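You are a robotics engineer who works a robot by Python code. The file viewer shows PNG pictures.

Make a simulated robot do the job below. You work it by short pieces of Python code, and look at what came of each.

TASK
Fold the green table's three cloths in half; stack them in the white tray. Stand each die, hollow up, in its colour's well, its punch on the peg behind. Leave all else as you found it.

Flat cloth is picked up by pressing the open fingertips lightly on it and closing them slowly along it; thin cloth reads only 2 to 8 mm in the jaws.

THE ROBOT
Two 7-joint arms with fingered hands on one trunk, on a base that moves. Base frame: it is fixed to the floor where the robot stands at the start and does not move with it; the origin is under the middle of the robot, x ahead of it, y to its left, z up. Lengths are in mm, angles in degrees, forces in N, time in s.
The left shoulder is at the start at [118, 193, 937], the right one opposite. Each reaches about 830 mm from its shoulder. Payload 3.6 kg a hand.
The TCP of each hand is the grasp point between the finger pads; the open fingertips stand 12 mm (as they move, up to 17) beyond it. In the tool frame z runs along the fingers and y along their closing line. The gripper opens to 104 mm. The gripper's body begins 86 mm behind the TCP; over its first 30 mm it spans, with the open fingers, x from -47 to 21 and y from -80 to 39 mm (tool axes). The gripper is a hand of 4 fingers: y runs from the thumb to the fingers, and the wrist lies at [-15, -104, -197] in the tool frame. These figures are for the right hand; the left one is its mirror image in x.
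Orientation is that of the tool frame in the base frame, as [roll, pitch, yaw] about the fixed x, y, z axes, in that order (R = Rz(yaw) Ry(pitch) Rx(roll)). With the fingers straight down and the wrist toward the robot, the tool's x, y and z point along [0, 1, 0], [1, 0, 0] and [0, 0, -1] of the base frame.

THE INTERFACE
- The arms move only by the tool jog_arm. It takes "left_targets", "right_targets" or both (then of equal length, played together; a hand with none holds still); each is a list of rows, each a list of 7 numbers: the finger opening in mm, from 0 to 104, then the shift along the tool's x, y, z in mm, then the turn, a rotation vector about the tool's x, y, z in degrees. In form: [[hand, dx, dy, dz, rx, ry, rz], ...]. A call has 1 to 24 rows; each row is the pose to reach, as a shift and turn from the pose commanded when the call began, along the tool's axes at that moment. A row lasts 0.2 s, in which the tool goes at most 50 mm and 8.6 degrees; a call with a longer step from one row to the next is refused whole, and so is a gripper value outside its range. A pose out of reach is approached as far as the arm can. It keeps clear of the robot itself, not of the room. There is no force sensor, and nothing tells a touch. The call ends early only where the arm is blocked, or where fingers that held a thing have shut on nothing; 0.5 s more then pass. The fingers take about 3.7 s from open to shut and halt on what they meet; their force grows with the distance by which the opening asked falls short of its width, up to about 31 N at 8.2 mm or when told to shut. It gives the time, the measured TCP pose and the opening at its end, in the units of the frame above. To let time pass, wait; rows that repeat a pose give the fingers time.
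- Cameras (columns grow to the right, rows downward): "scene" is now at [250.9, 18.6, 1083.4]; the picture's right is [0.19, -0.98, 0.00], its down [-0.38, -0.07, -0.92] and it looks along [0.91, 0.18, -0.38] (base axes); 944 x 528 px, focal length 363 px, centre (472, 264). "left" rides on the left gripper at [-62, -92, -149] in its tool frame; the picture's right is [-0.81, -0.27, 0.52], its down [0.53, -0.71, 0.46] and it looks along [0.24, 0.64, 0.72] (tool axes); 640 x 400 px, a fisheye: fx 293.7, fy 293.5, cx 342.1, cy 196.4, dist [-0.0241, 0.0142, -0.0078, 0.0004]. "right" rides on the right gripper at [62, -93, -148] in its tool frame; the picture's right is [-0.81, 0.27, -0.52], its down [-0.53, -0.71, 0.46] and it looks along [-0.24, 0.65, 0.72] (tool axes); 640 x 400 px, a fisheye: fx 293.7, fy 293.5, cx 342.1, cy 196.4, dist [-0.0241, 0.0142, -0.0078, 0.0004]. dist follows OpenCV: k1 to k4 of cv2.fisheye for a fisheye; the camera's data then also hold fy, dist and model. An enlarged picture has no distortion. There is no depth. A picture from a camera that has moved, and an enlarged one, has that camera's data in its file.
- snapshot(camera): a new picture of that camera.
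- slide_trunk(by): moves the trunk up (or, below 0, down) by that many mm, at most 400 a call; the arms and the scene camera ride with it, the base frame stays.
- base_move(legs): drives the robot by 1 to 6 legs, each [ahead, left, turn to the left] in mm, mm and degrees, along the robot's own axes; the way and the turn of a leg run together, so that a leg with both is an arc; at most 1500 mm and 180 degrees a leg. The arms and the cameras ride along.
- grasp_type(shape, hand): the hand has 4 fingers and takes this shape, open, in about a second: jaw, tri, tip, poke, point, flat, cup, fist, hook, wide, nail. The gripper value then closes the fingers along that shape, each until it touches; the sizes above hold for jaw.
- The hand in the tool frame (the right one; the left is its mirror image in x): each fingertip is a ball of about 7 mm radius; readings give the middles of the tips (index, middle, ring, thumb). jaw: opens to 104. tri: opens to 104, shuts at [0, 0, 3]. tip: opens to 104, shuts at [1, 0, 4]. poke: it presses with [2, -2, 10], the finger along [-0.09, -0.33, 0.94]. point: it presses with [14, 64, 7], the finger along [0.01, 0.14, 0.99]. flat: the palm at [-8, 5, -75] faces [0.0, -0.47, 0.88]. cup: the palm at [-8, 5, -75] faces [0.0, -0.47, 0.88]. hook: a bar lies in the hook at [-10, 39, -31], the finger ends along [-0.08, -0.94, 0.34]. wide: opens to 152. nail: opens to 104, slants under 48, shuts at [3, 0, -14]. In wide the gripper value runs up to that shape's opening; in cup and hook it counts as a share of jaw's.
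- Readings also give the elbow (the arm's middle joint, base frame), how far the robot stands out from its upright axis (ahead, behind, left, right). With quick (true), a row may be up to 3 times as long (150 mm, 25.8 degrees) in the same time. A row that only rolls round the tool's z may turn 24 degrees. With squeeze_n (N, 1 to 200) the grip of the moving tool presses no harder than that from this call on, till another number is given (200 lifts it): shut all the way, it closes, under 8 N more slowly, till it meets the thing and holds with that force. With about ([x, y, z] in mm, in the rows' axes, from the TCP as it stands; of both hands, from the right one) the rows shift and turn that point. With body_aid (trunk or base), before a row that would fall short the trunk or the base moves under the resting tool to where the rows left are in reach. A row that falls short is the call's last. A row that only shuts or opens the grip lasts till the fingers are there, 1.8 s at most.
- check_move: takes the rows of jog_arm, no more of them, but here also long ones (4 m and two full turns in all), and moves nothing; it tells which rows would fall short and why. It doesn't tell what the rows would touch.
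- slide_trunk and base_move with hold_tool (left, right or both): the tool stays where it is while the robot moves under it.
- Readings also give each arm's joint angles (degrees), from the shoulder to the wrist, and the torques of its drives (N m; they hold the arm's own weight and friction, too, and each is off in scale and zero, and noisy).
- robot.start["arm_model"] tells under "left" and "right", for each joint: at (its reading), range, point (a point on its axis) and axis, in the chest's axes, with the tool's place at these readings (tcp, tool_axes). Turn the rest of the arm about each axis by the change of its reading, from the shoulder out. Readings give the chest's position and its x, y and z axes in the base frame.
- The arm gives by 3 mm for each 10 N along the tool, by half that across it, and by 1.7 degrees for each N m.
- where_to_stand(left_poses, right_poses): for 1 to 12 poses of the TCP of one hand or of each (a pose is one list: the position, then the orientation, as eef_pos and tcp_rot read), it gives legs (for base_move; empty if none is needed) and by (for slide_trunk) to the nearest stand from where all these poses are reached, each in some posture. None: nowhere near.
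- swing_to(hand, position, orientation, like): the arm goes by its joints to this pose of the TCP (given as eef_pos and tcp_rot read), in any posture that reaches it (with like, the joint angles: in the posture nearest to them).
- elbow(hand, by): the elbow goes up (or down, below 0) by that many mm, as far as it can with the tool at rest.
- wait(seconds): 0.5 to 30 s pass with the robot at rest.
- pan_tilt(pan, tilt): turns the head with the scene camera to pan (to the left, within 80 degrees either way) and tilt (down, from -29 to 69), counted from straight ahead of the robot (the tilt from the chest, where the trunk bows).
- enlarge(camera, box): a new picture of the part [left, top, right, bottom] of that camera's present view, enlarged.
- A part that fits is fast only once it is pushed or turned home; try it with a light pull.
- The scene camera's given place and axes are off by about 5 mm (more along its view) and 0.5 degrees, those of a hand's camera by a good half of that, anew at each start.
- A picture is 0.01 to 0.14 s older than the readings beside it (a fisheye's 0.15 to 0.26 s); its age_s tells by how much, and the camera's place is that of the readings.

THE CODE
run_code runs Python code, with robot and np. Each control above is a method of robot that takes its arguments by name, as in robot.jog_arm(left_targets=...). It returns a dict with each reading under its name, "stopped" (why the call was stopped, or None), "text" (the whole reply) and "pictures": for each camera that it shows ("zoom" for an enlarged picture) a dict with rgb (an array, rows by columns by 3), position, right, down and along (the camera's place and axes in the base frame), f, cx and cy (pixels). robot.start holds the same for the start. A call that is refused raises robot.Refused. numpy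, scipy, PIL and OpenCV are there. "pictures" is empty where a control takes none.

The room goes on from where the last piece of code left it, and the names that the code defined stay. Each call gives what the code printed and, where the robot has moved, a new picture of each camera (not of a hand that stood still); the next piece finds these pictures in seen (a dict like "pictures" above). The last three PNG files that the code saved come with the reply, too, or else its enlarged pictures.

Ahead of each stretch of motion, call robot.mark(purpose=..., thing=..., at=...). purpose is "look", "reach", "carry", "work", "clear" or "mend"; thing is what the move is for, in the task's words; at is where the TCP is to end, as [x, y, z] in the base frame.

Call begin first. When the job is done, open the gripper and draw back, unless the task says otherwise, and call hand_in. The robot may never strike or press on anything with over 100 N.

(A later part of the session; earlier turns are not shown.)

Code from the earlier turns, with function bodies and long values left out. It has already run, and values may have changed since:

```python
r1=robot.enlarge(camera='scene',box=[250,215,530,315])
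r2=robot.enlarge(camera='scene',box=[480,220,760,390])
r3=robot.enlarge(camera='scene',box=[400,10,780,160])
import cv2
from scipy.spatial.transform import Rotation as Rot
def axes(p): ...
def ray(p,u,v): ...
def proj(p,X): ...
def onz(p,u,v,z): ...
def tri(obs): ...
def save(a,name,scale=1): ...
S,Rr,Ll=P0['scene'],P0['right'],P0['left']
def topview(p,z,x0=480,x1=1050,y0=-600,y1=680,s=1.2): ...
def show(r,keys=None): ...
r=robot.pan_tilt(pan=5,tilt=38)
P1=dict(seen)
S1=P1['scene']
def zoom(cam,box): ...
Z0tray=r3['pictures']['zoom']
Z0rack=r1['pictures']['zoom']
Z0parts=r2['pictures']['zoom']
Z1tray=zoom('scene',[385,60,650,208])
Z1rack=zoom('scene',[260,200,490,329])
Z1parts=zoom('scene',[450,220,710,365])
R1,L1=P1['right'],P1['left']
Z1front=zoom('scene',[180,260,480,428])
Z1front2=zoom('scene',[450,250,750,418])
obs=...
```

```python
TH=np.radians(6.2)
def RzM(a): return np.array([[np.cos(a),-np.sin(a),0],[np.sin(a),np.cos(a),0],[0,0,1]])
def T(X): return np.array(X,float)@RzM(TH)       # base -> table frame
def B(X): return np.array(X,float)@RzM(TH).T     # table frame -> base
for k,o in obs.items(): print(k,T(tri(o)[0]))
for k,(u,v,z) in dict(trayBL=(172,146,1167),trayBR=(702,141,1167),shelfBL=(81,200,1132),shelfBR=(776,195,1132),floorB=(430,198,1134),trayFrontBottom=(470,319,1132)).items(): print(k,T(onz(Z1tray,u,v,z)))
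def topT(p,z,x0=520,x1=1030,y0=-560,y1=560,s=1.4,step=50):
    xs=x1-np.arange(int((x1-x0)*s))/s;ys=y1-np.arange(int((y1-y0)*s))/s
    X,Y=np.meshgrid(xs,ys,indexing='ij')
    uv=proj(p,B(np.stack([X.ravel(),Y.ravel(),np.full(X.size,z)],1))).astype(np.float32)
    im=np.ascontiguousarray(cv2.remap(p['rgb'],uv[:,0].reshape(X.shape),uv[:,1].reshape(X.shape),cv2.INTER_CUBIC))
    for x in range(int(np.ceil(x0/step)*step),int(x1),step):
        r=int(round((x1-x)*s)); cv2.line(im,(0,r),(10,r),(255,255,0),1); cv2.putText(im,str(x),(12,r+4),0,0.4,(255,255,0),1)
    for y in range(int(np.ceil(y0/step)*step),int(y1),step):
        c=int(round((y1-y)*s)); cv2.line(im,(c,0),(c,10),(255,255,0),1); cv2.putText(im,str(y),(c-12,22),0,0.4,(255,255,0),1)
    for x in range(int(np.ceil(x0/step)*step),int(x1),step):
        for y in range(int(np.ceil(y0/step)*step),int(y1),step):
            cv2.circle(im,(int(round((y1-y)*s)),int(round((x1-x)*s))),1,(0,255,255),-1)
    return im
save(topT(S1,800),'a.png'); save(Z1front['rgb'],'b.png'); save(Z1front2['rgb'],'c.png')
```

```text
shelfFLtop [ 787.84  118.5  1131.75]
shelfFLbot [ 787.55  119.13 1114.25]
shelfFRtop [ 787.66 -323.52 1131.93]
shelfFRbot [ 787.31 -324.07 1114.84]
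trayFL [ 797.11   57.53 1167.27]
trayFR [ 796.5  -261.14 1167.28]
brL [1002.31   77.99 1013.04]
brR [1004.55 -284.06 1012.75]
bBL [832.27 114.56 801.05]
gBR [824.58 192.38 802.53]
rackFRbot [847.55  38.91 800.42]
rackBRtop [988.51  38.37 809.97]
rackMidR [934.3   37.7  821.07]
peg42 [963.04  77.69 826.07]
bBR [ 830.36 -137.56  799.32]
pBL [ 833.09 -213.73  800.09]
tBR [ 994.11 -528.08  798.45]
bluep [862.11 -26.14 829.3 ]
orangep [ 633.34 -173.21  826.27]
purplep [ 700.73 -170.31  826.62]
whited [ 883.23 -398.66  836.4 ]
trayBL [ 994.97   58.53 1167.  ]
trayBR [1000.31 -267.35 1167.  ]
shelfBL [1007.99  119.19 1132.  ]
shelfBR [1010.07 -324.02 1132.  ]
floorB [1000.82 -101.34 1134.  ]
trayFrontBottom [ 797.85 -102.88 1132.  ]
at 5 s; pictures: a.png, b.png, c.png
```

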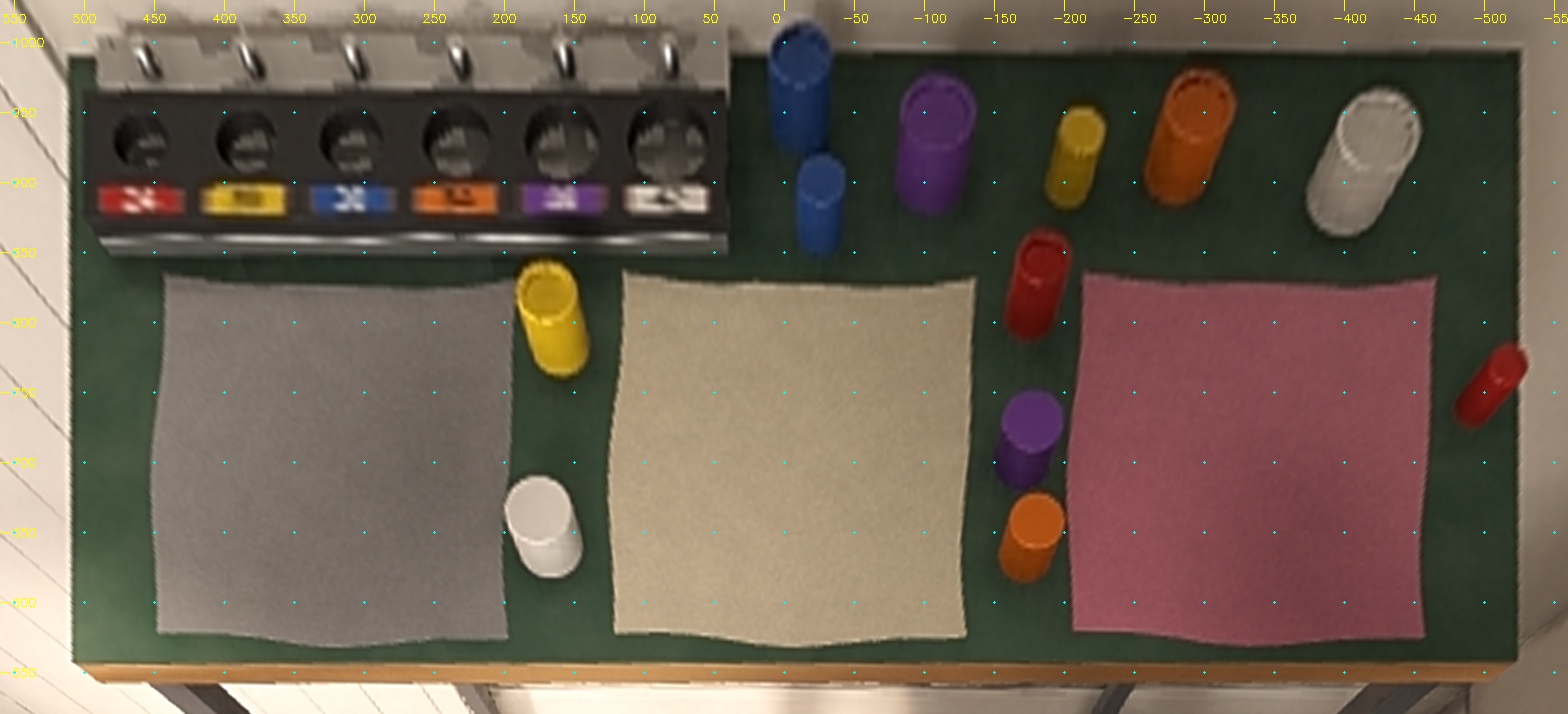

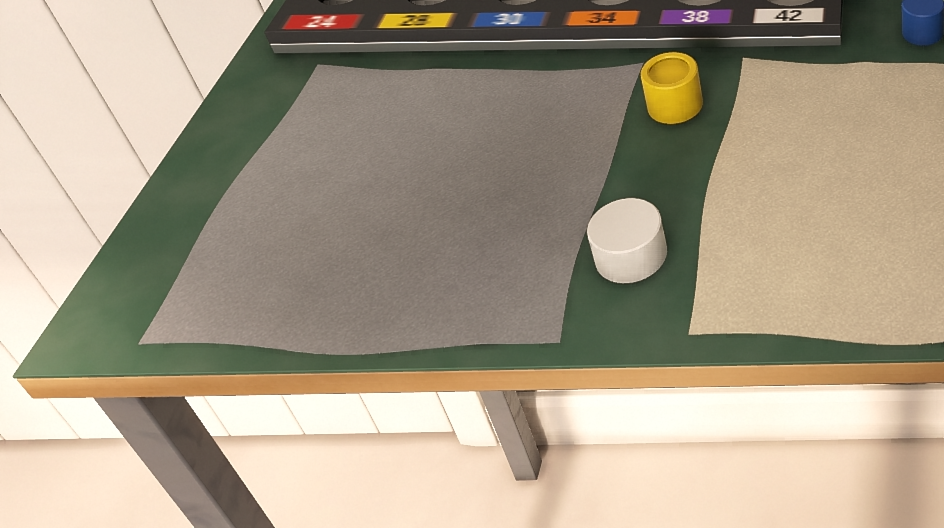

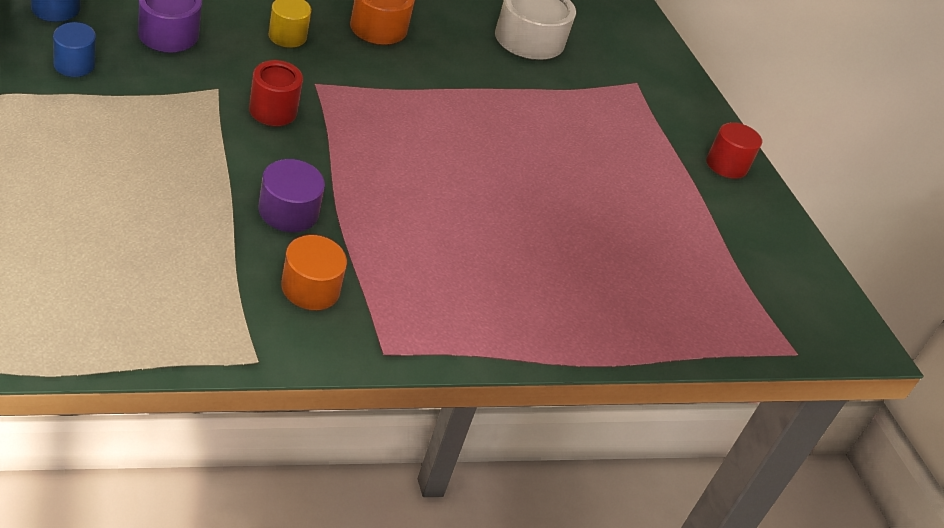

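```python
robot.mark(purpose='look',thing='floor in front of the table',at=[460,0,1240])
r=robot.pan_tilt(pan=0,tilt=62); show(r,['head','stopped']); last=r
S2=r['pictures']['scene']
for n,(u,v) in dict(legL=(318,519),legR=(617,513),legBL=(347,412),legBR=(587,407),pedal=(680,500),corner=(722,393)).items(): print(n,T(onz(S1,u,v,0)))
```

```text
stopped None
robot x, y, heading [1.5, 1.6, 0.0]
head pan, tilt [0.0, 62.1]
Traceback (most recent call last):
  File "code8", line 4, in <module>
    S2=r['pictures']['scene']
       ~~~~~~~~~~~~~^^^^^^^^^
KeyError: 'scene'
at 7 s; pictures: scene
```

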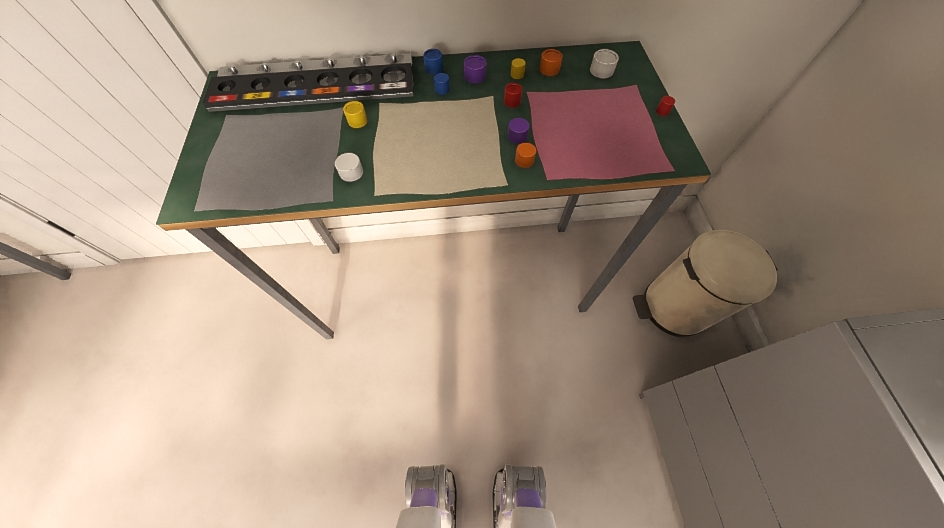

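```python
S2=seen['scene']
for n,(u,v) in dict(legL=(331,338),legR=(582,312),pedal=(636,305),corner=(695,208),cabcorner=(641,394),cabbase=(672,527),footL=(428,466),footR=(520,466),other=(68,278)).items(): print(n,T(onz(S2,u,v,0)))
c=onz(S2,641,394,0)
for z in (700,800,850,900,950): print(z,proj(S2,[c[0],c[1],z]),T(onz(S2,845,320,z)))
AM=robot.start['arm_model']
def Rtool(rpy): return Rot.from_euler('xyz',rpy,degrees=True).as_matrix()
def fk(side,q,full=False):
    m=AM[side]; R=np.eye(3); t=np.zeros(3); P=[];A=[]
    for i in range(7):
        a=np.array(m['axis'][i]);p=np.array(m['point'][i])
        P.append(R@p+t);A.append(R@a)
        Ri=Rot.from_rotvec(a/np.linalg.norm(a)*np.radians(q[i]-m['at'][i])).as_matrix()
        t=t+R@(p-Ri@p); R=R@Ri
    pos=R@np.array(m['tcp'])+t; Rt=R@np.array(m['tool_axes']).T
    return (pos,Rt,np.array(P),np.array(A)) if full else (pos,Rt)
def chest(r): return np.array(r['chest position']),np.array(r['chest axes']).T
for sd in('left','right'):
    p,Rt,P,A=fk(sd,last[sd+'_joint angles'],True); cp,cR=chest(last)
    print(sd,cR@p+cp,last[sd+'_eef_pos'],Rot.from_matrix(cR@Rt).as_euler('xyz',degrees=True)); print(P@cR.T+cp)
    print(np.linalg.norm(P[3]-P[1]),np.linalg.norm(P[5]-P[3]))
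```

```text
legL [580.45 471.26   0.  ]
legR [ 579.64 -494.81    0.  ]
pedal [ 585.19 -713.56    0.  ]
corner [ 1013.66 -1130.26     0.  ]
cabcorner [ 259.36 -624.79    0.  ]
cabbase [-121.19 -593.76    0.  ]
footL [119.26 129.69   0.  ]
footR [  87.2 -165.2    0. ]
other [ 951.   1559.26    0.  ]
700 [[800.43 335.04]] [ 277.44 -721.49  700.  ]
800 [[851.58 316.12]] [ 254.51 -610.87  800.  ]
850 [[883.63 304.27]] [ 243.05 -555.57  850.  ]
900 [[921.59 290.23]] [ 231.58 -500.26  900.  ]
950 [[967.26 273.34]] [ 220.12 -444.95  950.  ]
left [ 464.86  212.23 1233.65] [464.9, 212.4, 1233.8] [179.87   0.18  89.88]
[[  50.1   124.6  1241.01]
 [  50.1   192.6  1241.01]
 [ 106.37  267.33 1238.09]
 [ 255.55  429.05 1250.37]
 [ 305.15  374.94 1313.31]
 [ 360.01  228.07 1430.59]
 [ 393.15  227.84 1386.79]]
313.379529672671 289.46325204679727
right [ 458.37 -194.95 1249.72] [458.4, -195.0, 1249.6] [-179.88   -0.03   90.05]
[[  50.1  -124.6  1241.01]
 [  50.1  -192.6  1241.01]
 [ 106.87 -266.77 1247.09]
 [ 256.38 -425.26 1280.02]
 [ 303.61 -366.2  1340.23]
 [ 354.39 -210.21 1447.18]
 [ 387.33 -210.15 1403.17]]
313.3782222942689 289.4789289793608
at 7 s; pictures: none, as the robot has not moved
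```

```python
from scipy.optimize import least_squares
def Rdown(tilt=0,yaw=0,roll=0):
    """tool orientation in table frame: tilt>0 fingers point forward; yaw about vertical; roll>0 fingers point to the left"""
    R0=np.array([[0,1,0],[1,0,0],[0,0,-1.]])
    return RzM(np.radians(yaw))@Rot.from_euler('x',roll,degrees=True).as_matrix()@Rot.from_euler('y',-tilt,degrees=True).as_matrix()@R0
def chest_model(xb,yb,cz,hd=0):
    f=(cz-949.8)/(1248.1-949.8); cx=101.3+f*(29.9-101.3); pit=41.3+f*(20.8-41.3)
    Rh=RzM(np.radians(hd))
    return Rh@np.array([cx,0,cz])+[xb,yb,0], Rh@Rot.from_euler('y',pit,degrees=True).as_matrix()
def ik(side,pos,R,ch,q0=None):
    cp,cR=ch; pl=cR.T@(np.array(pos,float)-cp); Rl=cR.T@R
    rg=np.array(AM[side]['range']); 
    if q0 is None: q0=np.array([70,40,-50,90,80,-70,50.]) if side=='left' else np.array([70,40,-50,90,-90,70,-120.])
    def f(q):
        p,Rt=fk(side,q)
        mid=rg.mean(1);h=(rg[:,1]-rg[:,0])/2
        return np.r_[p-pl,Rot.from_matrix(Rt@Rl.T).as_rotvec()*300,1.0*((q-mid)/h)**3]
    s=least_squares(f,np.clip(q0,rg[:,0]+2,rg[:,1]-2),bounds=(rg[:,0]+1,rg[:,1]-1),max_nfev=60)
    q=s.x; p,Rt,P,A=fk(side,q,True)
    return q,np.linalg.norm(s.fun[:6]),P[3]@cR.T+cp
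for xb in (230,290):
  for (yb,yc,x,z,tl) in [(0,0,701,815,0),(0,110,701,815,0),(0,0,690,1290,15),(0,0,975,1290,25),(0,110,975,1290,25),(0,110,870,1150,25)]:
    for sd,sg in(('left',1),('right',-1)):
        q,e,el=ik(sd,[x,yc+sg*100,z],Rdown(tl),chest_model(xb,yb,1248))
        print(xb,yc,x,z,sd,q.round(),round(e,1),el.round())
```

```text
230 0 701 815 left [ 56.  37. -66. 108.  13. -74.  67.] 0.0 [ 442.  359. 1031.]
230 0 701 815 right [  85.   39. -102.  108. -159.   66.  -88.] 0.0 [ 509. -368. 1122.]
230 110 701 815 left [ 50.  53. -58. 110.  21. -61.  60.] 0.0 [ 395.  426. 1067.]
230 110 701 815 right [  94.   18. -114.   99. -152.   70.  -75.] 0.0 [ 568. -262. 1143.]
230 0 690 1290 left [138.  43. -75. 122.  73. -97.  75.] 0.0 [ 496.  385. 1359.]
230 0 690 1290 right [ 142.   44.  -81.  122. -105.   93. -104.] 0.0 [ 486. -388. 1372.]
230 0 975 1290 left [116.  15. -58.  57.  38. -69.  35.] 0.0 [ 583.  251. 1285.]
230 0 975 1290 right [ 132.   19.  -94.   57. -117.   56. -133.] 0.0 [ 563. -268. 1349.]
230 110 975 1290 left [114.  27. -54.  59.  45. -67.  25.] 0.0 [ 566.  313. 1274.]
230 110 975 1290 right [ 132.    1.  -96.   42. -116.   57. -129.] 0.0 [ 570. -170. 1353.]
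230 110 870 1150 left [ 89.  48. -53. 104.  35. -70.  48.] 0.0 [ 496.  408. 1175.]
230 110 870 1150 right [ 126.   19. -102.   93. -139.   70.  -92.] 0.0 [ 574. -267. 1316.]
290 0 701 815 left [ 45.  39. -61. 119.   6. -79.  67.] 0.0 [ 457.  369. 1011.]
290 0 701 815 right [  98.   37. -124.  119. -163.   70.  -68.] 0.0 [ 592. -361. 1165.]
290 110 701 815 left [ 40.  58. -54. 121.  14. -63.  65.] 0.0 [ 416.  444. 1070.]
290 110 701 815 right [  95.   17. -119.  110. -155.   78.  -65.] 0.0 [ 628. -261. 1143.]
290 0 690 1290 left [146.  46. -77. 131.  81. -98.  84.] 0.0 [ 531.  396. 1383.]
290 0 690 1290 right [146.  46. -78. 131. -98.  98. -96.] 0.0 [ 529. -396. 1385.]
290 0 975 1290 left [110.  22. -52.  79.  35. -82.  41.] 0.0 [ 637.  288. 1257.]
290 0 975 1290 right [ 132.   29.  -89.   79. -123.   66. -123.] 0.0 [ 606. -318. 1345.]
290 110 975 1290 left [110.  36. -52.  81.  45. -76.  34.] 0.0 [ 604.  359. 1256.]
290 110 975 1290 right [ 135.   12.  -94.   69. -122.   67. -115.] 0.0 [ 624. -229. 1366.]
290 110 870 1150 left [ 90.  56. -55. 118.  36. -74.  56.] 0.0 [ 524.  439. 1187.]
290 110 870 1150 right [ 129.   22. -103.  107. -139.   78.  -84.] 0.0 [ 625. -283. 1329.]
at 7 s; pictures: none, as the robot has not moved
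```

```python
def pose_base(r): return np.array(r['robot x, y, heading'],float)
def drive(xT,yT,hd=6.2,**kw):
    global last
    b=pose_base(last); tgt=B([xT,yT,0]); d=np.r_[tgt[:2]-b[:2],0]; turn=hd-b[2]
    if abs(turn)<0.7: turn=0
    l=d@RzM(np.radians(b[2]+turn/2))
    r=robot.base_move(legs=[[float(l[0]),float(l[1]),float(turn)]],**kw); last=r
    b=pose_base(r); print('base',T([b[0],b[1],0])[:2],b[2],r['stopped'])
    return r
robot.mark(purpose='reach',thing='grey cloth',at=B([701,323,815]).tolist())
r=drive(250,270); show(r)
```

```text
base [249.68 276.15] 6.6 None
stopped None
clock 9.9
left_eef_pos [654.9, 561.7, 1234.6]
left_tcp_rot [179.8, 0.2, 96.4]
left_gripper_width 103.6
left_shape jaw
left_fingertips [[-6.3, 58.2, 3.0], [10.9, 59.6, 4.2], [28.3, 59.8, 0.3], [-0.2, -59.2, 1.7]]
left_joint angles [107.8, 53.0, -46.7, 116.7, 73.1, -107.9, 52.1]
left_joint torques [13.02, -1.38, 5.12, 0.42, -0.6, 0.35, 0.06]
left_elbow [423.0, 754.0, 1251.0]
right_eef_pos [694.4, 156.1, 1250.0]
right_tcp_rot [-179.9, -0.1, 96.6]
right_gripper_width 103.6
right_shape jaw
right_fingertips [[6.2, 57.6, 3.2], [-11.0, 59.7, 4.8], [-28.7, 59.7, 0.1], [0.4, -58.4, 1.9]]
right_joint angles [116.9, 52.4, -55.0, 116.0, -102.5, 106.3, -124.0]
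right_joint torques [11.16, -0.49, 6.45, -1.41, -0.47, -0.53, 0.13]
right_elbow [520.0, -95.0, 1280.0]
trunk travel left (down, up) [-468.0, 68.0]
robot x, y, heading [218.4, 301.5, 6.6]
stands out [540.0, 260.0, 510.0, 500.0]
chest position [248.2, 301.6, 1248.2]
chest axes [[0.9292, 0.1059, -0.3541], [-0.1131, 0.9936, 0.0005], [0.3519, 0.0396, 0.9352]]
head pan, tilt [0.0, 62.1]
at 10 s; pictures: scene, right, left
```

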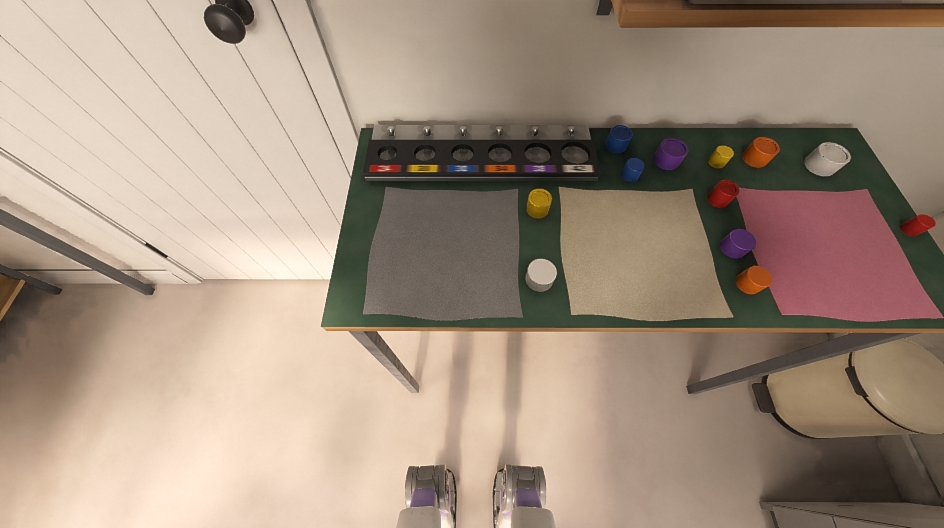

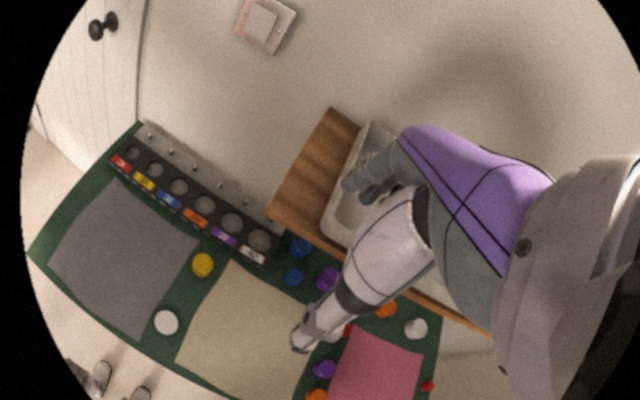

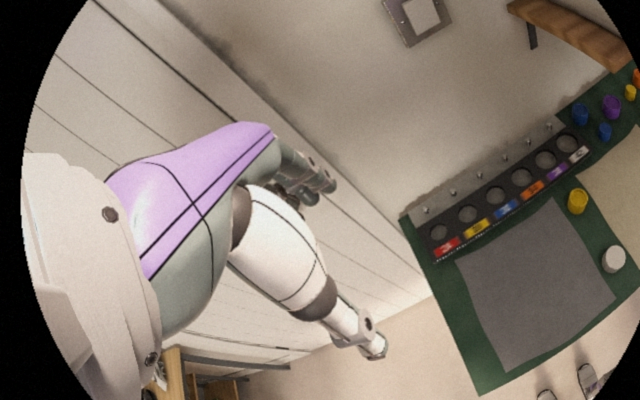

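```python
P3=dict(seen); S3=P3['scene']
Z3grey=zoom('scene',[320,170,600,327]); Z3rack=zoom('scene',[355,100,655,268]); 
Z3rackL=zoom('scene',[358,110,498,188]); Z3rackR=zoom('scene',[490,110,660,205]); Z3parts=zoom('scene',[590,110,944,308])
save(topT(Z3grey,800,540,860,100,520,s=2.5,step=25),'a.png'); save(Z3rackL['rgb'],'b.png'); save(Z3rackR['rgb'],'c.png')
```

```text
at 10 s; pictures: a.png, b.png, c.png
```

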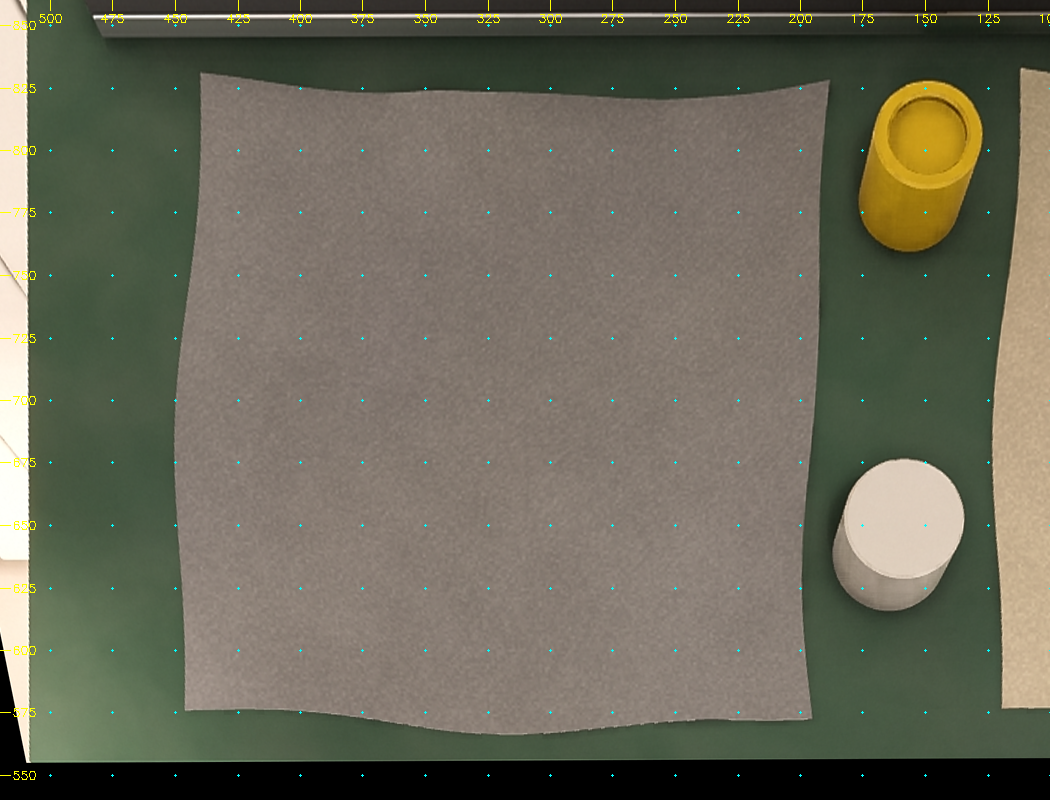

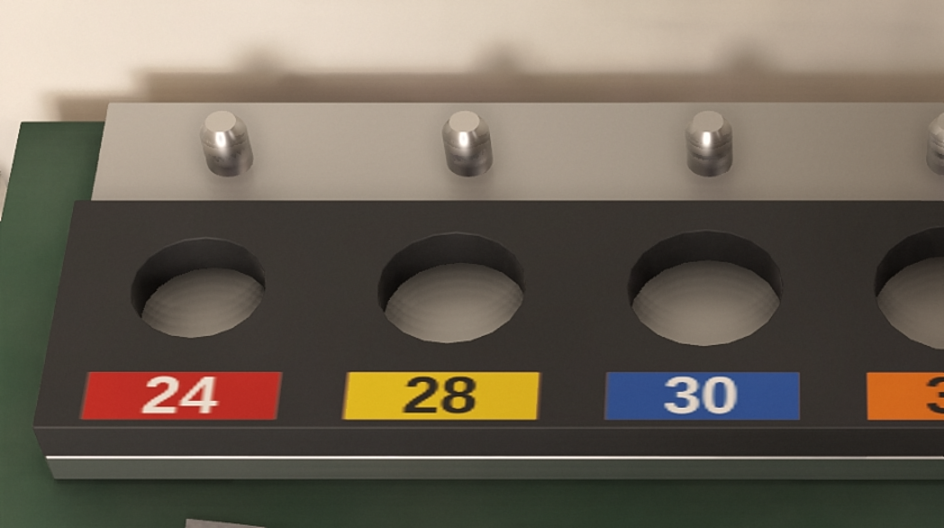

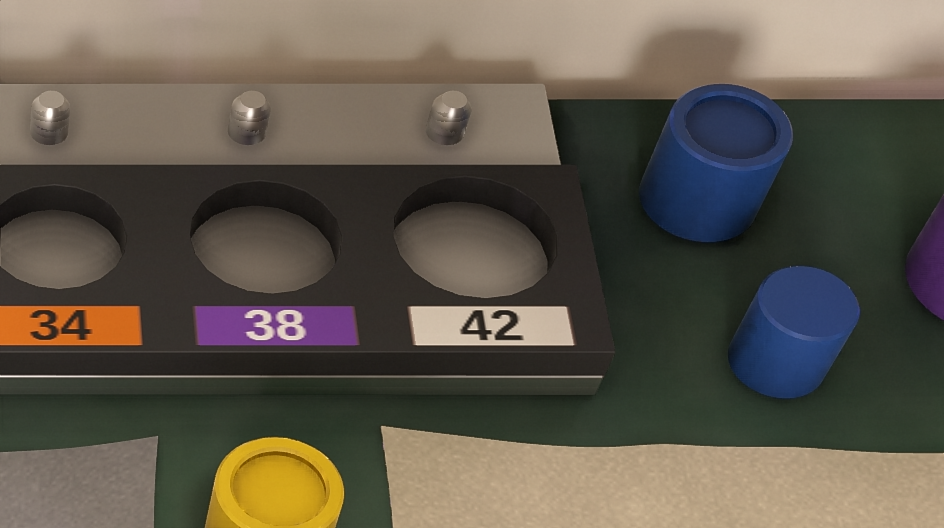

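```python
def patch(p,c,half,s=3):
    n=int(2*half*s)+1; a=half-np.arange(n)/s
    X,Y=np.meshgrid(c[0]+a,c[1]+a,indexing='ij')
    uv=proj(p,B(np.stack([X.ravel(),Y.ravel(),np.full(X.size,c[2])],1))).astype(np.float32)
    h,w=p['rgb'].shape[:2]
    ok=(uv[:,0]>0)&(uv[:,0]<w-1)&(uv[:,1]>0)&(uv[:,1]<h-1)
    cc=(B(c)-p['position'])@axes(p).T
    return cv2.remap(p['rgb'],uv[:,0].reshape(X.shape),uv[:,1].reshape(X.shape),cv2.INTER_CUBIC).astype(np.float32),(ok.mean() if cc[2]>0 else 0)
def match(ref,p,c,half,marg=14,s=3,blur=1.2):
    t,ok1=patch(ref,c,half,s); im,ok=patch(p,c,half+marg,s)
    if ok<0.9 or ok1<0.99: return None
    t=cv2.GaussianBlur(t,(0,0),blur*s); im=cv2.GaussianBlur(im,(0,0),0.4*s)
    m=cv2.matchTemplate(im,t,cv2.TM_CCOEFF_NORMED); _,sc,_,(j,i)=cv2.minMaxLoc(m)
    if not(0<i<m.shape[0]-1 and 0<j<m.shape[1]-1): return None
    di=0.5*(m[i-1,j]-m[i+1,j])/(m[i-1,j]-2*m[i,j]+m[i+1,j]); dj=0.5*(m[i,j-1]-m[i,j+1])/(m[i,j-1]-2*m[i,j]+m[i,j+1])
    X=np.array([c[0]+marg-(i+di)/s,c[1]+marg-(j+dj)/s,c[2]])
    return X,sc,proj(p,B(X))[0]
FE={ 'gFL':([576,446,800],12,Z3grey),'gFR':([573,196,800],12,Z3grey),'gBL':([830,440,800],11,Z3grey),'gBR':([827,189,800],10,Z3grey),
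 'bFL':([577,119,800],12,Z3grey),'bBL':([832,112,800],11,Z3rack),'bBR':([831,-136,800],12,Z1front2),'bFR':([576,-129,800],12,Z1front2),
 'pBL':([834,-214,800],10,Z1front2),'pBR':([831,-465,800],12,Z1front2),'pFL':([579,-206,800],12,Z1front2),'pFR':([575,-456,800],12,Z1front2)}
for n,(u,v) in dict(l24=(181,396),l28=(441,396),l30=(703,396)).items(): FE[n]=(T(onz(Z3rackL,u,v,821)),24,Z3rack)
for n,(u,v) in dict(l34=(60,326),l38=(276,326),l42=(492,326)).items(): FE[n]=(T(onz(Z3rackR,u,v,821)),24,Z3rack)
# groups: (camera, station) -> pictures
VIEWS=[('scene','0',[Z0rack,Z0parts,S]),('scene','1',[Z1rack,Z1parts,Z1front,Z1front2]),('scene','2',[S2]),('scene','3',[Z3grey,Z3rack,Z3parts,S3]),
 ('right','0',[Rr]),('right','1',[R1]),('right','3',[P3['right']]),('left','0',[Ll]),('left','1',[L1]),('left','3',[P3['left']])]
OBS=[]
def addobs(cam,st,pics,names=None,thr=0.9):
    out=[]
    for n,(c,h,ref) in FE.items():
        if names is not None and n not in names: continue
        for p in pics:
            if n[0]=='l': 
                # label: wide template, keep clear of other planes
                m=match(ref,p,np.array(c,float),h*0+14,blur=1.0)
            else: m=match(ref,p,np.array(c,float),h)
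            if m is not None and m[1]>thr:
                OBS.append((cam,st,n,p,m[2])); out.append(f"{n}:{m[0][0]-c[0]:.1f},{m[0][1]-c[1]:.1f}({m[1]:.2f})"); break
    print(cam,st,' '.join(out))
for cam,st,pics in VIEWS: addobs(cam,st,pics,thr=0.88)
```

```text
scene 0 gFL:0.3,3.5(0.98) gFR:-0.3,2.7(0.99) bFL:-0.3,3.0(0.99) bBL:1.6,3.4(0.98) bBR:-0.8,0.4(0.98) bFR:-1.7,0.6(0.99) pBL:-1.3,-0.3(0.97) pBR:-0.3,-0.5(0.98) pFL:-1.9,0.6(0.99) l34:2.9,4.0(0.96) l38:2.5,3.8(0.96) l42:2.3,3.6(0.96)
scene 1 gFL:1.3,0.8(0.98) gFR:1.1,1.2(0.98) gBL:1.8,1.1(0.98) bFL:0.8,1.5(0.98) bBL:1.3,2.1(0.99) bBR:-0.2,0.0(0.98) bFR:0.0,0.0(0.99) pBL:-0.2,-0.1(0.98) pBR:-0.2,0.1(0.99) pFL:0.0,-0.0(0.99) pFR:0.0,0.0(0.99) l24:1.9,1.5(0.97) l28:1.8,1.6(0.95) l30:1.8,1.8(0.97) l34:1.6,2.0(0.95) l38:1.5,2.2(0.97) l42:1.4,2.4(0.95)
scene 2 gFL:2.2,1.7(0.98) gFR:2.8,1.5(0.99) gBL:3.2,2.5(0.99) bFL:2.1,2.2(0.99) bBL:4.5,3.3(0.99) bBR:3.8,0.1(0.99) bFR:2.1,-0.5(0.99) pBL:4.2,-0.1(0.98) pBR:5.5,-2.0(0.99) pFL:2.0,-0.2(0.99) pFR:3.4,-2.3(0.99) l24:3.8,3.8(0.89) l30:4.2,3.4(0.92) l38:4.5,3.0(0.95) l42:4.8,2.8(0.89)
scene 3 gFL:0.3,0.8(0.99) gFR:0.2,0.3(0.99) gBL:0.0,-0.0(0.99) gBR:-0.0,0.0(0.98) bFL:0.1,0.7(0.98) bBL:-0.0,0.0(0.98) bBR:-1.0,-2.8(0.98) bFR:-0.9,-2.7(0.99) pBR:-0.4,-4.6(0.99) pFL:-1.2,-2.7(0.98) l24:0.0,-0.0(0.98) l28:-0.0,0.0(0.96) l30:-0.0,-0.0(0.97) l34:-0.0,0.0(0.97) l38:-0.0,-0.0(0.98) l42:-0.0,0.0(0.96)
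right 0 bFL:0.1,9.1(0.99) bBL:-0.4,11.4(0.96) bBR:-3.9,10.5(0.97) bFR:-1.6,9.9(0.99) pBL:-3.3,11.9(0.93) pFL:-2.1,11.5(0.98)
right 1 gFR:2.4,9.4(0.97) gBL:1.8,10.2(0.95) bFL:1.8,11.5(0.98) bBL:0.9,12.9(0.96) bBR:-1.2,11.8(0.97) bFR:0.0,11.0(0.98) pFL:-0.4,13.2(0.97) l30:0.2,10.4(0.88) l38:-0.4,13.1(0.91)
right 3 gFL:0.1,9.2(0.98) gFR:0.3,10.8(0.98) gBL:-1.4,9.8(0.98) gBR:-2.9,11.3(0.96) bFL:-0.4,12.3(0.99) bBL:-3.7,12.9(0.98) l30:-3.3,10.5(0.91) l34:-3.7,10.9(0.88) l38:-4.1,12.2(0.95) l42:-4.4,12.6(0.89)
left 0 gFR:1.0,10.1(0.99) bFL:0.1,9.1(1.00) bBL:5.8,9.6(0.98) bBR:3.8,3.2(0.99) bFR:-1.0,2.4(1.00) pFL:-1.0,1.7(0.98) l38:7.2,10.4(0.94)
left 1 gFL:-1.6,11.2(0.99) gFR:-1.5,9.2(0.99) gBR:1.0,9.7(0.96) bFL:-1.3,9.3(1.00) bBL:0.2,10.1(0.98) bBR:-0.3,6.3(0.99) bFR:-2.2,5.4(0.99) pBR:-0.2,4.7(0.97) pFL:-2.5,5.6(0.98) pFR:-1.4,3.9(0.98) l30:0.4,11.0(0.90) l38:0.3,10.2(0.93)
left 3 gFL:-6.3,6.0(0.99) gFR:-5.9,4.1(0.99) gBL:-4.6,6.1(0.99) gBR:-5.6,4.1(0.99) bBL:-5.5,4.4(0.99) l24:-5.1,6.2(0.90) l28:-5.3,4.5(0.89) l30:-5.4,4.7(0.93) l34:-5.6,3.7(0.92) l38:-5.7,4.3(0.96) l42:-5.9,3.7(0.92)
at 10 s; pictures: none, as the robot has not moved
```

```python
CAL={c:np.zeros(6) for c in('scene','left','right')}
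def corr(p,e,w=None):
    """e: mount error (shift mm, rotvec deg) in camera axes"""
    A=axes(p).T; q=dict(p)
    U,_,Vt=np.linalg.svd(A); A=U@Vt
    A2=A@Rot.from_rotvec(np.radians(e[3:])).as_matrix(); pos=np.array(p['position'])+A@e[:3]
    if w is not None:
        A2=Rot.from_rotvec(np.radians(w[3:])).as_matrix()@A2; pos=pos+w[:3]
    q['position']=pos;q['right'],q['down'],q['along']=A2[:,0],A2[:,1],A2[:,2]
    return q
def C(p,cam='scene'): return corr(p,CAL[cam])
def bundle(OBS,verbose=True):
    names=sorted({o[2] for o in OBS}); sts=sorted({(o[0],o[1]) for o in OBS}); cams=['scene','left','right']
    grp={}
    for o in OBS: grp.setdefault((o[0],o[1],id(o[3])),[]).append(o)
    n=len(names); m=len(sts)
    x0=np.r_[np.zeros(18),800,821,np.array([FE[k][0][:2] for k in names],float).ravel(),np.zeros(6*m)]
    def unpack(x):
        E={c:x[6*i:6*i+6] for i,c in enumerate(cams)}
        PT={k:np.r_[x[20+2*i:22+2*i],(x[19] if k[0]=='l' else x[18])] for i,k in enumerate(names)}
        W={s:x[20+2*n+6*i:26+2*n+6*i] for i,s in enumerate(sts)}
        return E,PT,W
    def f(x):
        E,PT,W=unpack(x); r=[]
        for (cam,st,_),os_ in grp.items():
            p=os_[0][3]; q=corr(p,E[cam],W[(cam,st)])
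            uv=proj(q,B(np.array([PT[o[2]] for o in os_])))
            sg=0.4 if cam!='scene' else max(0.3,0.15*p['f']/363)
            r.append(((uv-np.array([o[4] for o in os_]))/sg).ravel())
        r.append(E['scene']/np.array([3,3,5,.4,.4,.4]))
        for c in('left','right'): r.append(E[c]/np.array([2,2,3,.3,.3,.3]))
        for s,w in W.items(): r.append(w/np.array([.7,.7,.7,.08,.08,.08]))
        return np.concatenate(r)
    s=least_squares(f,x0,loss='soft_l1',f_scale=2)
    E,PT,W=unpack(s.x); cov=np.linalg.inv(s.jac.T@s.jac); sd=np.sqrt(np.diag(cov))
    if verbose:
        for i,c in enumerate(cams): print(c,E[c],'sd',sd[6*i:6*i+6])
        print('z',s.x[18:20],sd[18:20],'rms',np.sqrt(np.mean(s.fun**2)))
        for k,w in W.items(): print(k,w)
    return E,PT,W
E,PT,W=bundle(OBS); CAL.update(E)
for k,v in PT.items(): print(k,v)
```

```text
scene [-4.66 -0.03  2.9  -0.23 -0.25 -0.04] sd [1.7  1.13 1.45 0.08 0.07 0.08]
left [ 2.08  0.77  7.01 -0.13  0.05 -0.03] sd [1.45 1.44 1.58 0.12 0.11 0.09]
right [ 2.71 -0.14 -1.57 -0.15 -0.08 -0.27] sd [1.75 1.36 1.59 0.11 0.13 0.1 ]
z [800.57 822.21] [1.39 1.42] rms 0.40120183970856355
('left', '0') [-0.28 -0.11  0.12 -0.04  0.    0.01]
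('left', '1') [-0.04 -0.21 -0.25 -0.    0.04 -0.03]
('left', '3') [ 0.33  0.29 -0.22  0.04 -0.03  0.02]
('right', '0') [-0.14 -0.02  0.22  0.01  0.02  0.01]
('right', '1') [-0.08 -0.21  0.05 -0.01  0.02  0.  ]
('right', '3') [ 0.25  0.06 -0.05 -0.   -0.03 -0.  ]
('scene', '0') [ 0.27  0.37  0.03  0.01 -0.05 -0.  ]
('scene', '1') [-0.14  0.15  0.17  0.    0.01 -0.01]
('scene', '2') [ 0.23  0.07 -0.24 -0.01  0.07 -0.02]
('scene', '3') [-0.4  -0.38  0.17  0.02 -0.02  0.03]
bBL [827.28 121.66 800.57]
bBR [ 825.21 -126.17  800.57]
bFL [574.72 127.59 800.57]
bFR [ 573.24 -120.48  800.57]
gBL [825.39 446.71 800.57]
gBR [822.28 197.6  800.57]
gFL [573.49 452.43 800.57]
gFR [570.92 203.66 800.57]
l24 [851.27 446.36 822.21]
l28 [851.52 374.36 822.21]
l30 [851.81 302.08 822.21]
l34 [851.86 230.33 822.21]
l38 [852.1  158.16 822.21]
l42 [852.37  85.98 822.21]
pBL [ 827.94 -203.62  800.57]
pBR [ 825.77 -451.47  800.57]
pFL [ 576.2  -196.57  800.57]
pFR [ 572.98 -444.51  800.57]
at 10 s; pictures: none, as the robot has not moved
```

```python
from scipy.spatial.transform import Slerp
from scipy.interpolate import CubicSpline, PchipInterpolator
RT=RzM(TH)
def cur(side,r=None):
    r=r or last
    return T(r[side+'_eef_pos']), RT.T@Rtool(r[side+'_tcp_rot'])
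CMD={}
def sync(side=None):
    for s_ in ([side] if side else ['left','right']):
        p,R=cur(s_); CMD[s_]=[p,R,CMD[s_][2] if s_ in CMD else 104.]
sync()
def dense(side,wps,N=400,smooth=True):
    """wps: list of (pos,R or None). returns dense positions, rotations and cost-length"""
    P=[CMD[side][0]];Rs=[CMD[side][1]]
    for w in wps:
        P.append(np.array(w[0],float)); Rs.append(w[1] if len(w)>1 and w[1] is not None else Rs[-1])
    P=np.array(P); rot=Rot.from_matrix(np.array(Rs))
    d=np.array([max(np.linalg.norm(P[i+1]-P[i]),5.8*np.degrees((rot[i+1]*rot[i].inv()).magnitude()),1e-3) for i in range(len(P)-1)])
    return P,rot,d
def plan(paths,v=40,n=None,ease=True,smooth=True):
    """paths: {side:(waypoints, opening or list of (fraction, opening))}; same number of waypoints when both"""
    D={s_:dense(s_,w[0]) for s_,w in paths.items()}
    if len({len(x[2]) for x in D.values()})==1:
        dd=np.max([x[2] for x in D.values()],0); D={s_:(x[0],x[1],dd) for s_,x in D.items()}
    L=max(x[2].sum() for x in D.values())
    def prof(n):
        if not ease or n<4: return np.arange(1,n+1)/n
        w=np.ones(n); k=min(3,n//3)
        for i in range(k): w[i]=min(w[i],(i+1)/(k+1)); w[-1-i]=min(w[-1-i],(i+0.7)/(k+1))
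        return np.cumsum(w)/w.sum()
    if n is None:
        n=1
        while np.diff(np.r_[0,prof(n)]).max()*L>v: n+=1
    while True:
        fr=prof(n); out={}; ok=True
        for s_,(P,rot,d) in D.items():
            t=np.r_[0,np.cumsum(d)]/d.sum(); t[-1]=1; f_=np.clip(fr,0,1)
            pos=PchipInterpolator(t,P)(f_) if smooth and len(P)>2 else np.stack([np.interp(f_,t,P[:,i]) for i in range(3)],1)
            rr=Slerp(t,rot)(f_)
            g=paths[s_][1]
            if g is None: g=CMD[s_][2]
            if np.isscalar(g): gs=np.full(n,float(g))
            else: gs=np.interp(f_,[a for a,b in g],[b for a,b in g])
            out[s_]=[(pos[i],rr[i].as_matrix(),gs[i]) for i in range(n)]
            pp=np.vstack([P[0],pos]); 
            if np.linalg.norm(np.diff(pp,axis=0),axis=1).max()>49: ok=False
            ra=Rot.concatenate([rot[0],rr])
            if np.degrees((ra[1:]*ra[:-1].inv()).magnitude()).max()>8.4: ok=False
        if ok: return out
        n+=1
def torows(side,seq):
    p0,R0,_=CMD[side]
    return [[float(g),*map(float,R0.T@(p-p0)),*map(float,np.degrees(Rot.from_matrix(R0.T@R).as_rotvec()))] for p,R,g in seq]
def check(pl):
    n=len(next(iter(pl.values()))); idx=np.unique(np.linspace(0,n-1,min(n,24)).round().astype(int))
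    r=robot.check_move(**{s_+'_targets':torows(s_,[q[i] for i in idx]) for s_,q in pl.items()}); print('check:',r['text']); return r
def status(sides=('left','right'),tips=False):
    for s_ in sides:
        p,R=cur(s_); e=p-CMD[s_][0]; er=np.degrees(Rot.from_matrix(R@CMD[s_][1].T).as_rotvec())
        print(s_,'pos',p.round(1),'err',e.round(1),'rot err',er.round(1),'g',last[s_+'_gripper_width'],'q',last[s_+'_joint angles'],'tq',last[s_+'_joint torques'],'elbow',T(last[s_+'_elbow']).round())
        if tips: print('   tips',last[s_+'_fingertips'])
def run(pl,quiet=False,tips=False,**kw):
    global last
    n=len(next(iter(pl.values()))); k=int(np.ceil(n/24)); m=int(np.ceil(n/k))
    for a in range(0,n,m):
        r=robot.jog_arm(**{s_+'_targets':torows(s_,q[a:a+m]) for s_,q in pl.items()},**kw); last=r
        for s_,q in pl.items(): CMD[s_]=list(q[a:a+m][-1])
        if r['stopped']:
            print('STOPPED',r['stopped']); status(pl.keys(),True)
            for s_ in pl: sync(s_)
            return False
    ex=[l for l in r['text'].split('\n') if l.split(':')[0] not in r]
    if ex: print('NOTE',ex)
    if not quiet: status(pl.keys(),tips)
    return True
R0=Rdown()
pl=plan({'left':([([680,455,1100],R0),([697.5,425,850],R0)],46),'right':([([665,170,1100],R0),([695,225,850],R0)],46)},v=42)
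print(len(pl['left'])); check(pl)
```

```text
14
check: every row is in reach
left fingertips at the last pose, as now bent (base frame): [[706.0, 499.0, 846.0], [705.0, 516.0, 845.0], [704.0, 533.0, 849.0], [589.0, 492.0, 848.0]]
right fingertips at the last pose, as now bent (base frame): [[724.0, 311.0, 847.0], [727.0, 294.0, 846.0], [729.0, 278.0, 850.0], [608.0, 293.0, 848.0]]
at 10 s; pictures: scene
```

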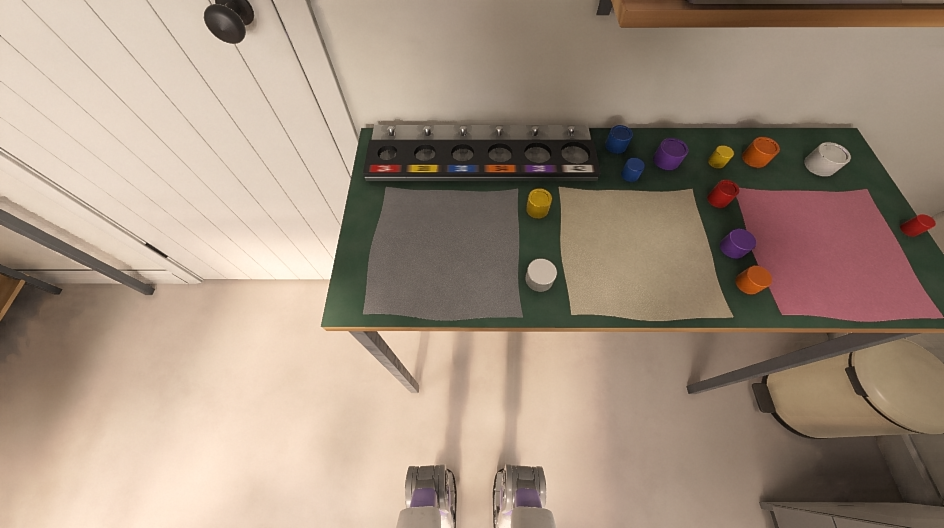

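```python
robot.mark(purpose='reach',thing='grey cloth',at=B([696,325,816]).tolist())
pl=plan({'left':([([680,455,1100],R0),([697.5,425,835],R0)],46),'right':([([665,170,1100],R0),([695,225,835],R0)],46)},v=42)
run(pl,tips=True); show(last,['chest','trunk','clock'])
```

```text
left pos [697.7 425.5 834.4] err [ 0.2  0.5 -0.6] rot err [-0.2  0.  -0.2] g 44.9 q [63.4, 50.1, -75.3, 117.2, 18.0, -69.5, 73.5] tq [10.84, 2.02, 5.47, 4.24, -0.71, 0.17, 0.08] elbow [ 452.  689. 1083.]
   tips [[-6.3, 30.7, 4.0], [10.3, 29.6, 4.0], [26.9, 29.9, -0.4], [0.1, -32.1, 3.0]]
right pos [695.1 225.7 834.5] err [ 0.1  0.7 -0.5] rot err [ 0.   0.1 -0.1] g 46.4 q [79.5, 33.6, -95.1, 112.9, -160.7, 78.5, -89.3] tq [11.75, 0.32, 6.31, 2.43, -0.65, -0.14, 0.15] elbow [ 535.  -66. 1095.]
   tips [[6.5, 30.1, 4.1], [-10.8, 29.5, 3.7], [-27.6, 31.3, 0.1], [0.7, -31.4, 3.2]]
clock 13.2
trunk travel left (down, up) [-468.0, 68.0]
chest position [249.0, 302.6, 1248.0]
chest axes [[0.9289, 0.1058, -0.355], [-0.1131, 0.9936, 0.0], [0.3527, 0.0402, 0.9349]]
at 13 s; pictures: scene, right, left
```

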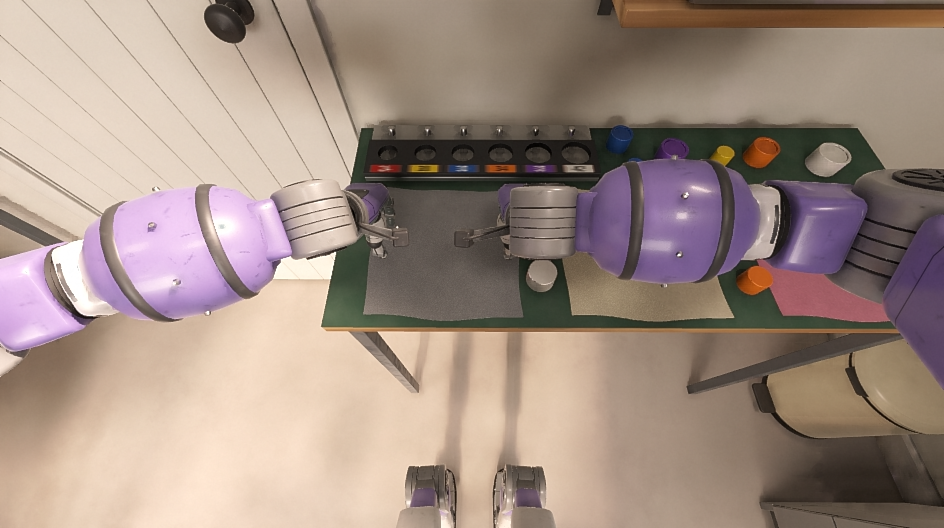

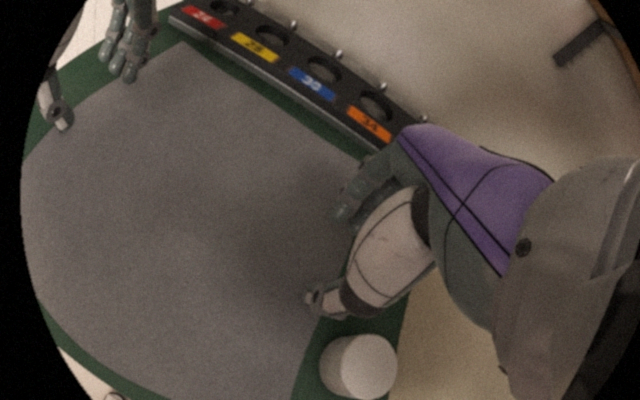

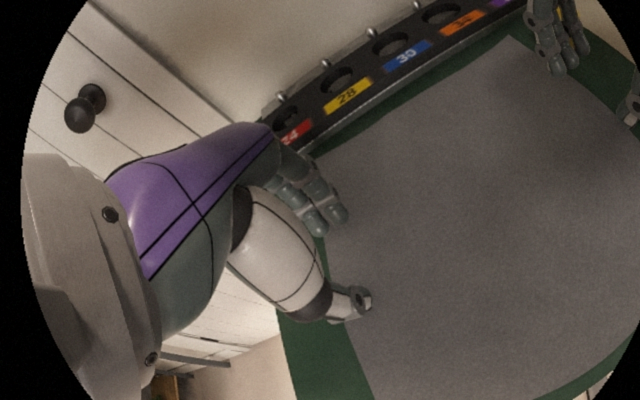

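```python
P4=dict(seen)
addobs('right','4',[P4['right']],thr=0.88); addobs('left','4',[P4['left']],thr=0.88)
E,PT,W=bundle(OBS); CAL.update(E)
Rp=Rdown(0.9)
pl=plan({'left':([([697.5,425,814],Rp)],46),'right':([([695,225,814],Rp)],46)},n=4)
run(pl,tips=True)
pl=plan({'left':([([697.5,425,812],Rp)],46),'right':([([695,225,812],Rp)],46)},n=1)
run(pl,tips=True)
```

```text
right 4 gBL:-6.1,7.7(0.99) l24:-6.6,7.8(0.93) l28:-7.3,8.4(0.92) l30:-7.8,9.8(0.95) l34:-8.6,11.5(0.94)
left 4 gBR:2.3,0.7(0.99) l28:3.5,6.6(0.95) l30:3.8,4.0(0.97) l34:4.0,1.2(0.94)
scene [-4.61  0.04  2.86 -0.24 -0.25 -0.05] sd [1.72 1.11 1.44 0.08 0.07 0.07]
left [ 2.23  0.98  6.89 -0.13  0.02 -0.03] sd [1.42 1.42 1.54 0.1  0.1  0.09]
right [ 3.28 -0.41 -1.51 -0.16 -0.09 -0.3 ] sd [1.73 1.29 1.48 0.1  0.11 0.09]
z [800.1  821.62] [1.31 1.34] rms 0.4022041894892065
('left', '0') [-0.14 -0.2   0.   -0.05  0.01  0.02]
('left', '1') [ 0.   -0.3  -0.26 -0.02  0.04 -0.03]
('left', '3') [ 0.4   0.31 -0.2   0.04 -0.04  0.04]
('left', '4') [-0.28  0.13  0.09  0.04  0.01 -0.02]
('right', '0') [-0.32 -0.    0.03  0.    0.04  0.01]
('right', '1') [-0.12 -0.18  0.01 -0.01  0.03  0.01]
('right', '3') [ 0.22  0.23 -0.14  0.01 -0.02  0.01]
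('right', '4') [ 0.29 -0.19  0.35 -0.01 -0.03 -0.01]
('scene', '0') [ 0.28  0.32 -0.04  0.01 -0.04 -0.  ]
('scene', '1') [-0.17  0.12  0.26  0.    0.01 -0.01]
('scene', '2') [ 0.2   0.01 -0.21 -0.01  0.07 -0.02]
('scene', '3') [-0.36 -0.24  0.11  0.02 -0.02  0.04]
left pos [698.2 426.1 813.7] err [ 0.7  1.1 -0.3] rot err [-0.1  0.2 -0.1] g 44.9 q [61.0, 49.1, -75.8, 114.4, 14.4, -66.9, 74.6] tq [10.22, 2.19, 4.89, 4.17, -0.37, 0.06, -0.01] elbow [ 448.  685. 1073.]
   tips [[-6.3, 30.7, 4.0], [10.3, 29.6, 4.0], [26.9, 29.9, -0.4], [0.1, -32.1, 3.0]]
right pos [695.7 225.8 813.4] err [ 0.7  0.8 -0.6] rot err [ 0.   0.1 -0.1] g 46.4 q [78.6, 32.7, -97.8, 110.1, -163.7, 76.1, -87.0] tq [12.09, 0.25, 6.31, 2.16, -0.48, -0.07, 0.15] elbow [ 534.  -62. 1090.]
   tips [[6.5, 30.1, 4.1], [-10.8, 29.5, 3.7], [-27.6, 31.3, 0.1], [0.7, -31.4, 3.2]]
left pos [698.2 426.2 813.5] err [0.7 1.2 1.5] rot err [-0.1  0.2 -0.1] g 45.0 q [61.0, 49.1, -75.8, 114.3, 14.5, -66.9, 74.5] tq [9.74, 1.84, 4.07, 3.65, -0.16, 0.05, -0.03] elbow [ 449.  685. 1073.]
   tips [[-6.3, 30.7, 4.0], [10.3, 29.6, 4.0], [26.9, 29.9, -0.4], [0.1, -32.1, 3.0]]
right pos [695.5 225.8 812.2] err [0.5 0.8 0.2] rot err [ 0.   0.2 -0.1] g 46.2 q [78.5, 32.7, -97.9, 109.8, -163.8, 75.9, -86.9] tq [11.42, 0.44, 6.05, 2.16, -0.36, -0.1, 0.07] elbow [ 534.  -61. 1089.]
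   tips [[6.5, 30.1, 4.1], [-10.8, 29.5, 3.7], [-27.6, 31.3, 0.1], [0.7, -31.4, 3.2]]
at 15 s; pictures: scene, right, left
```

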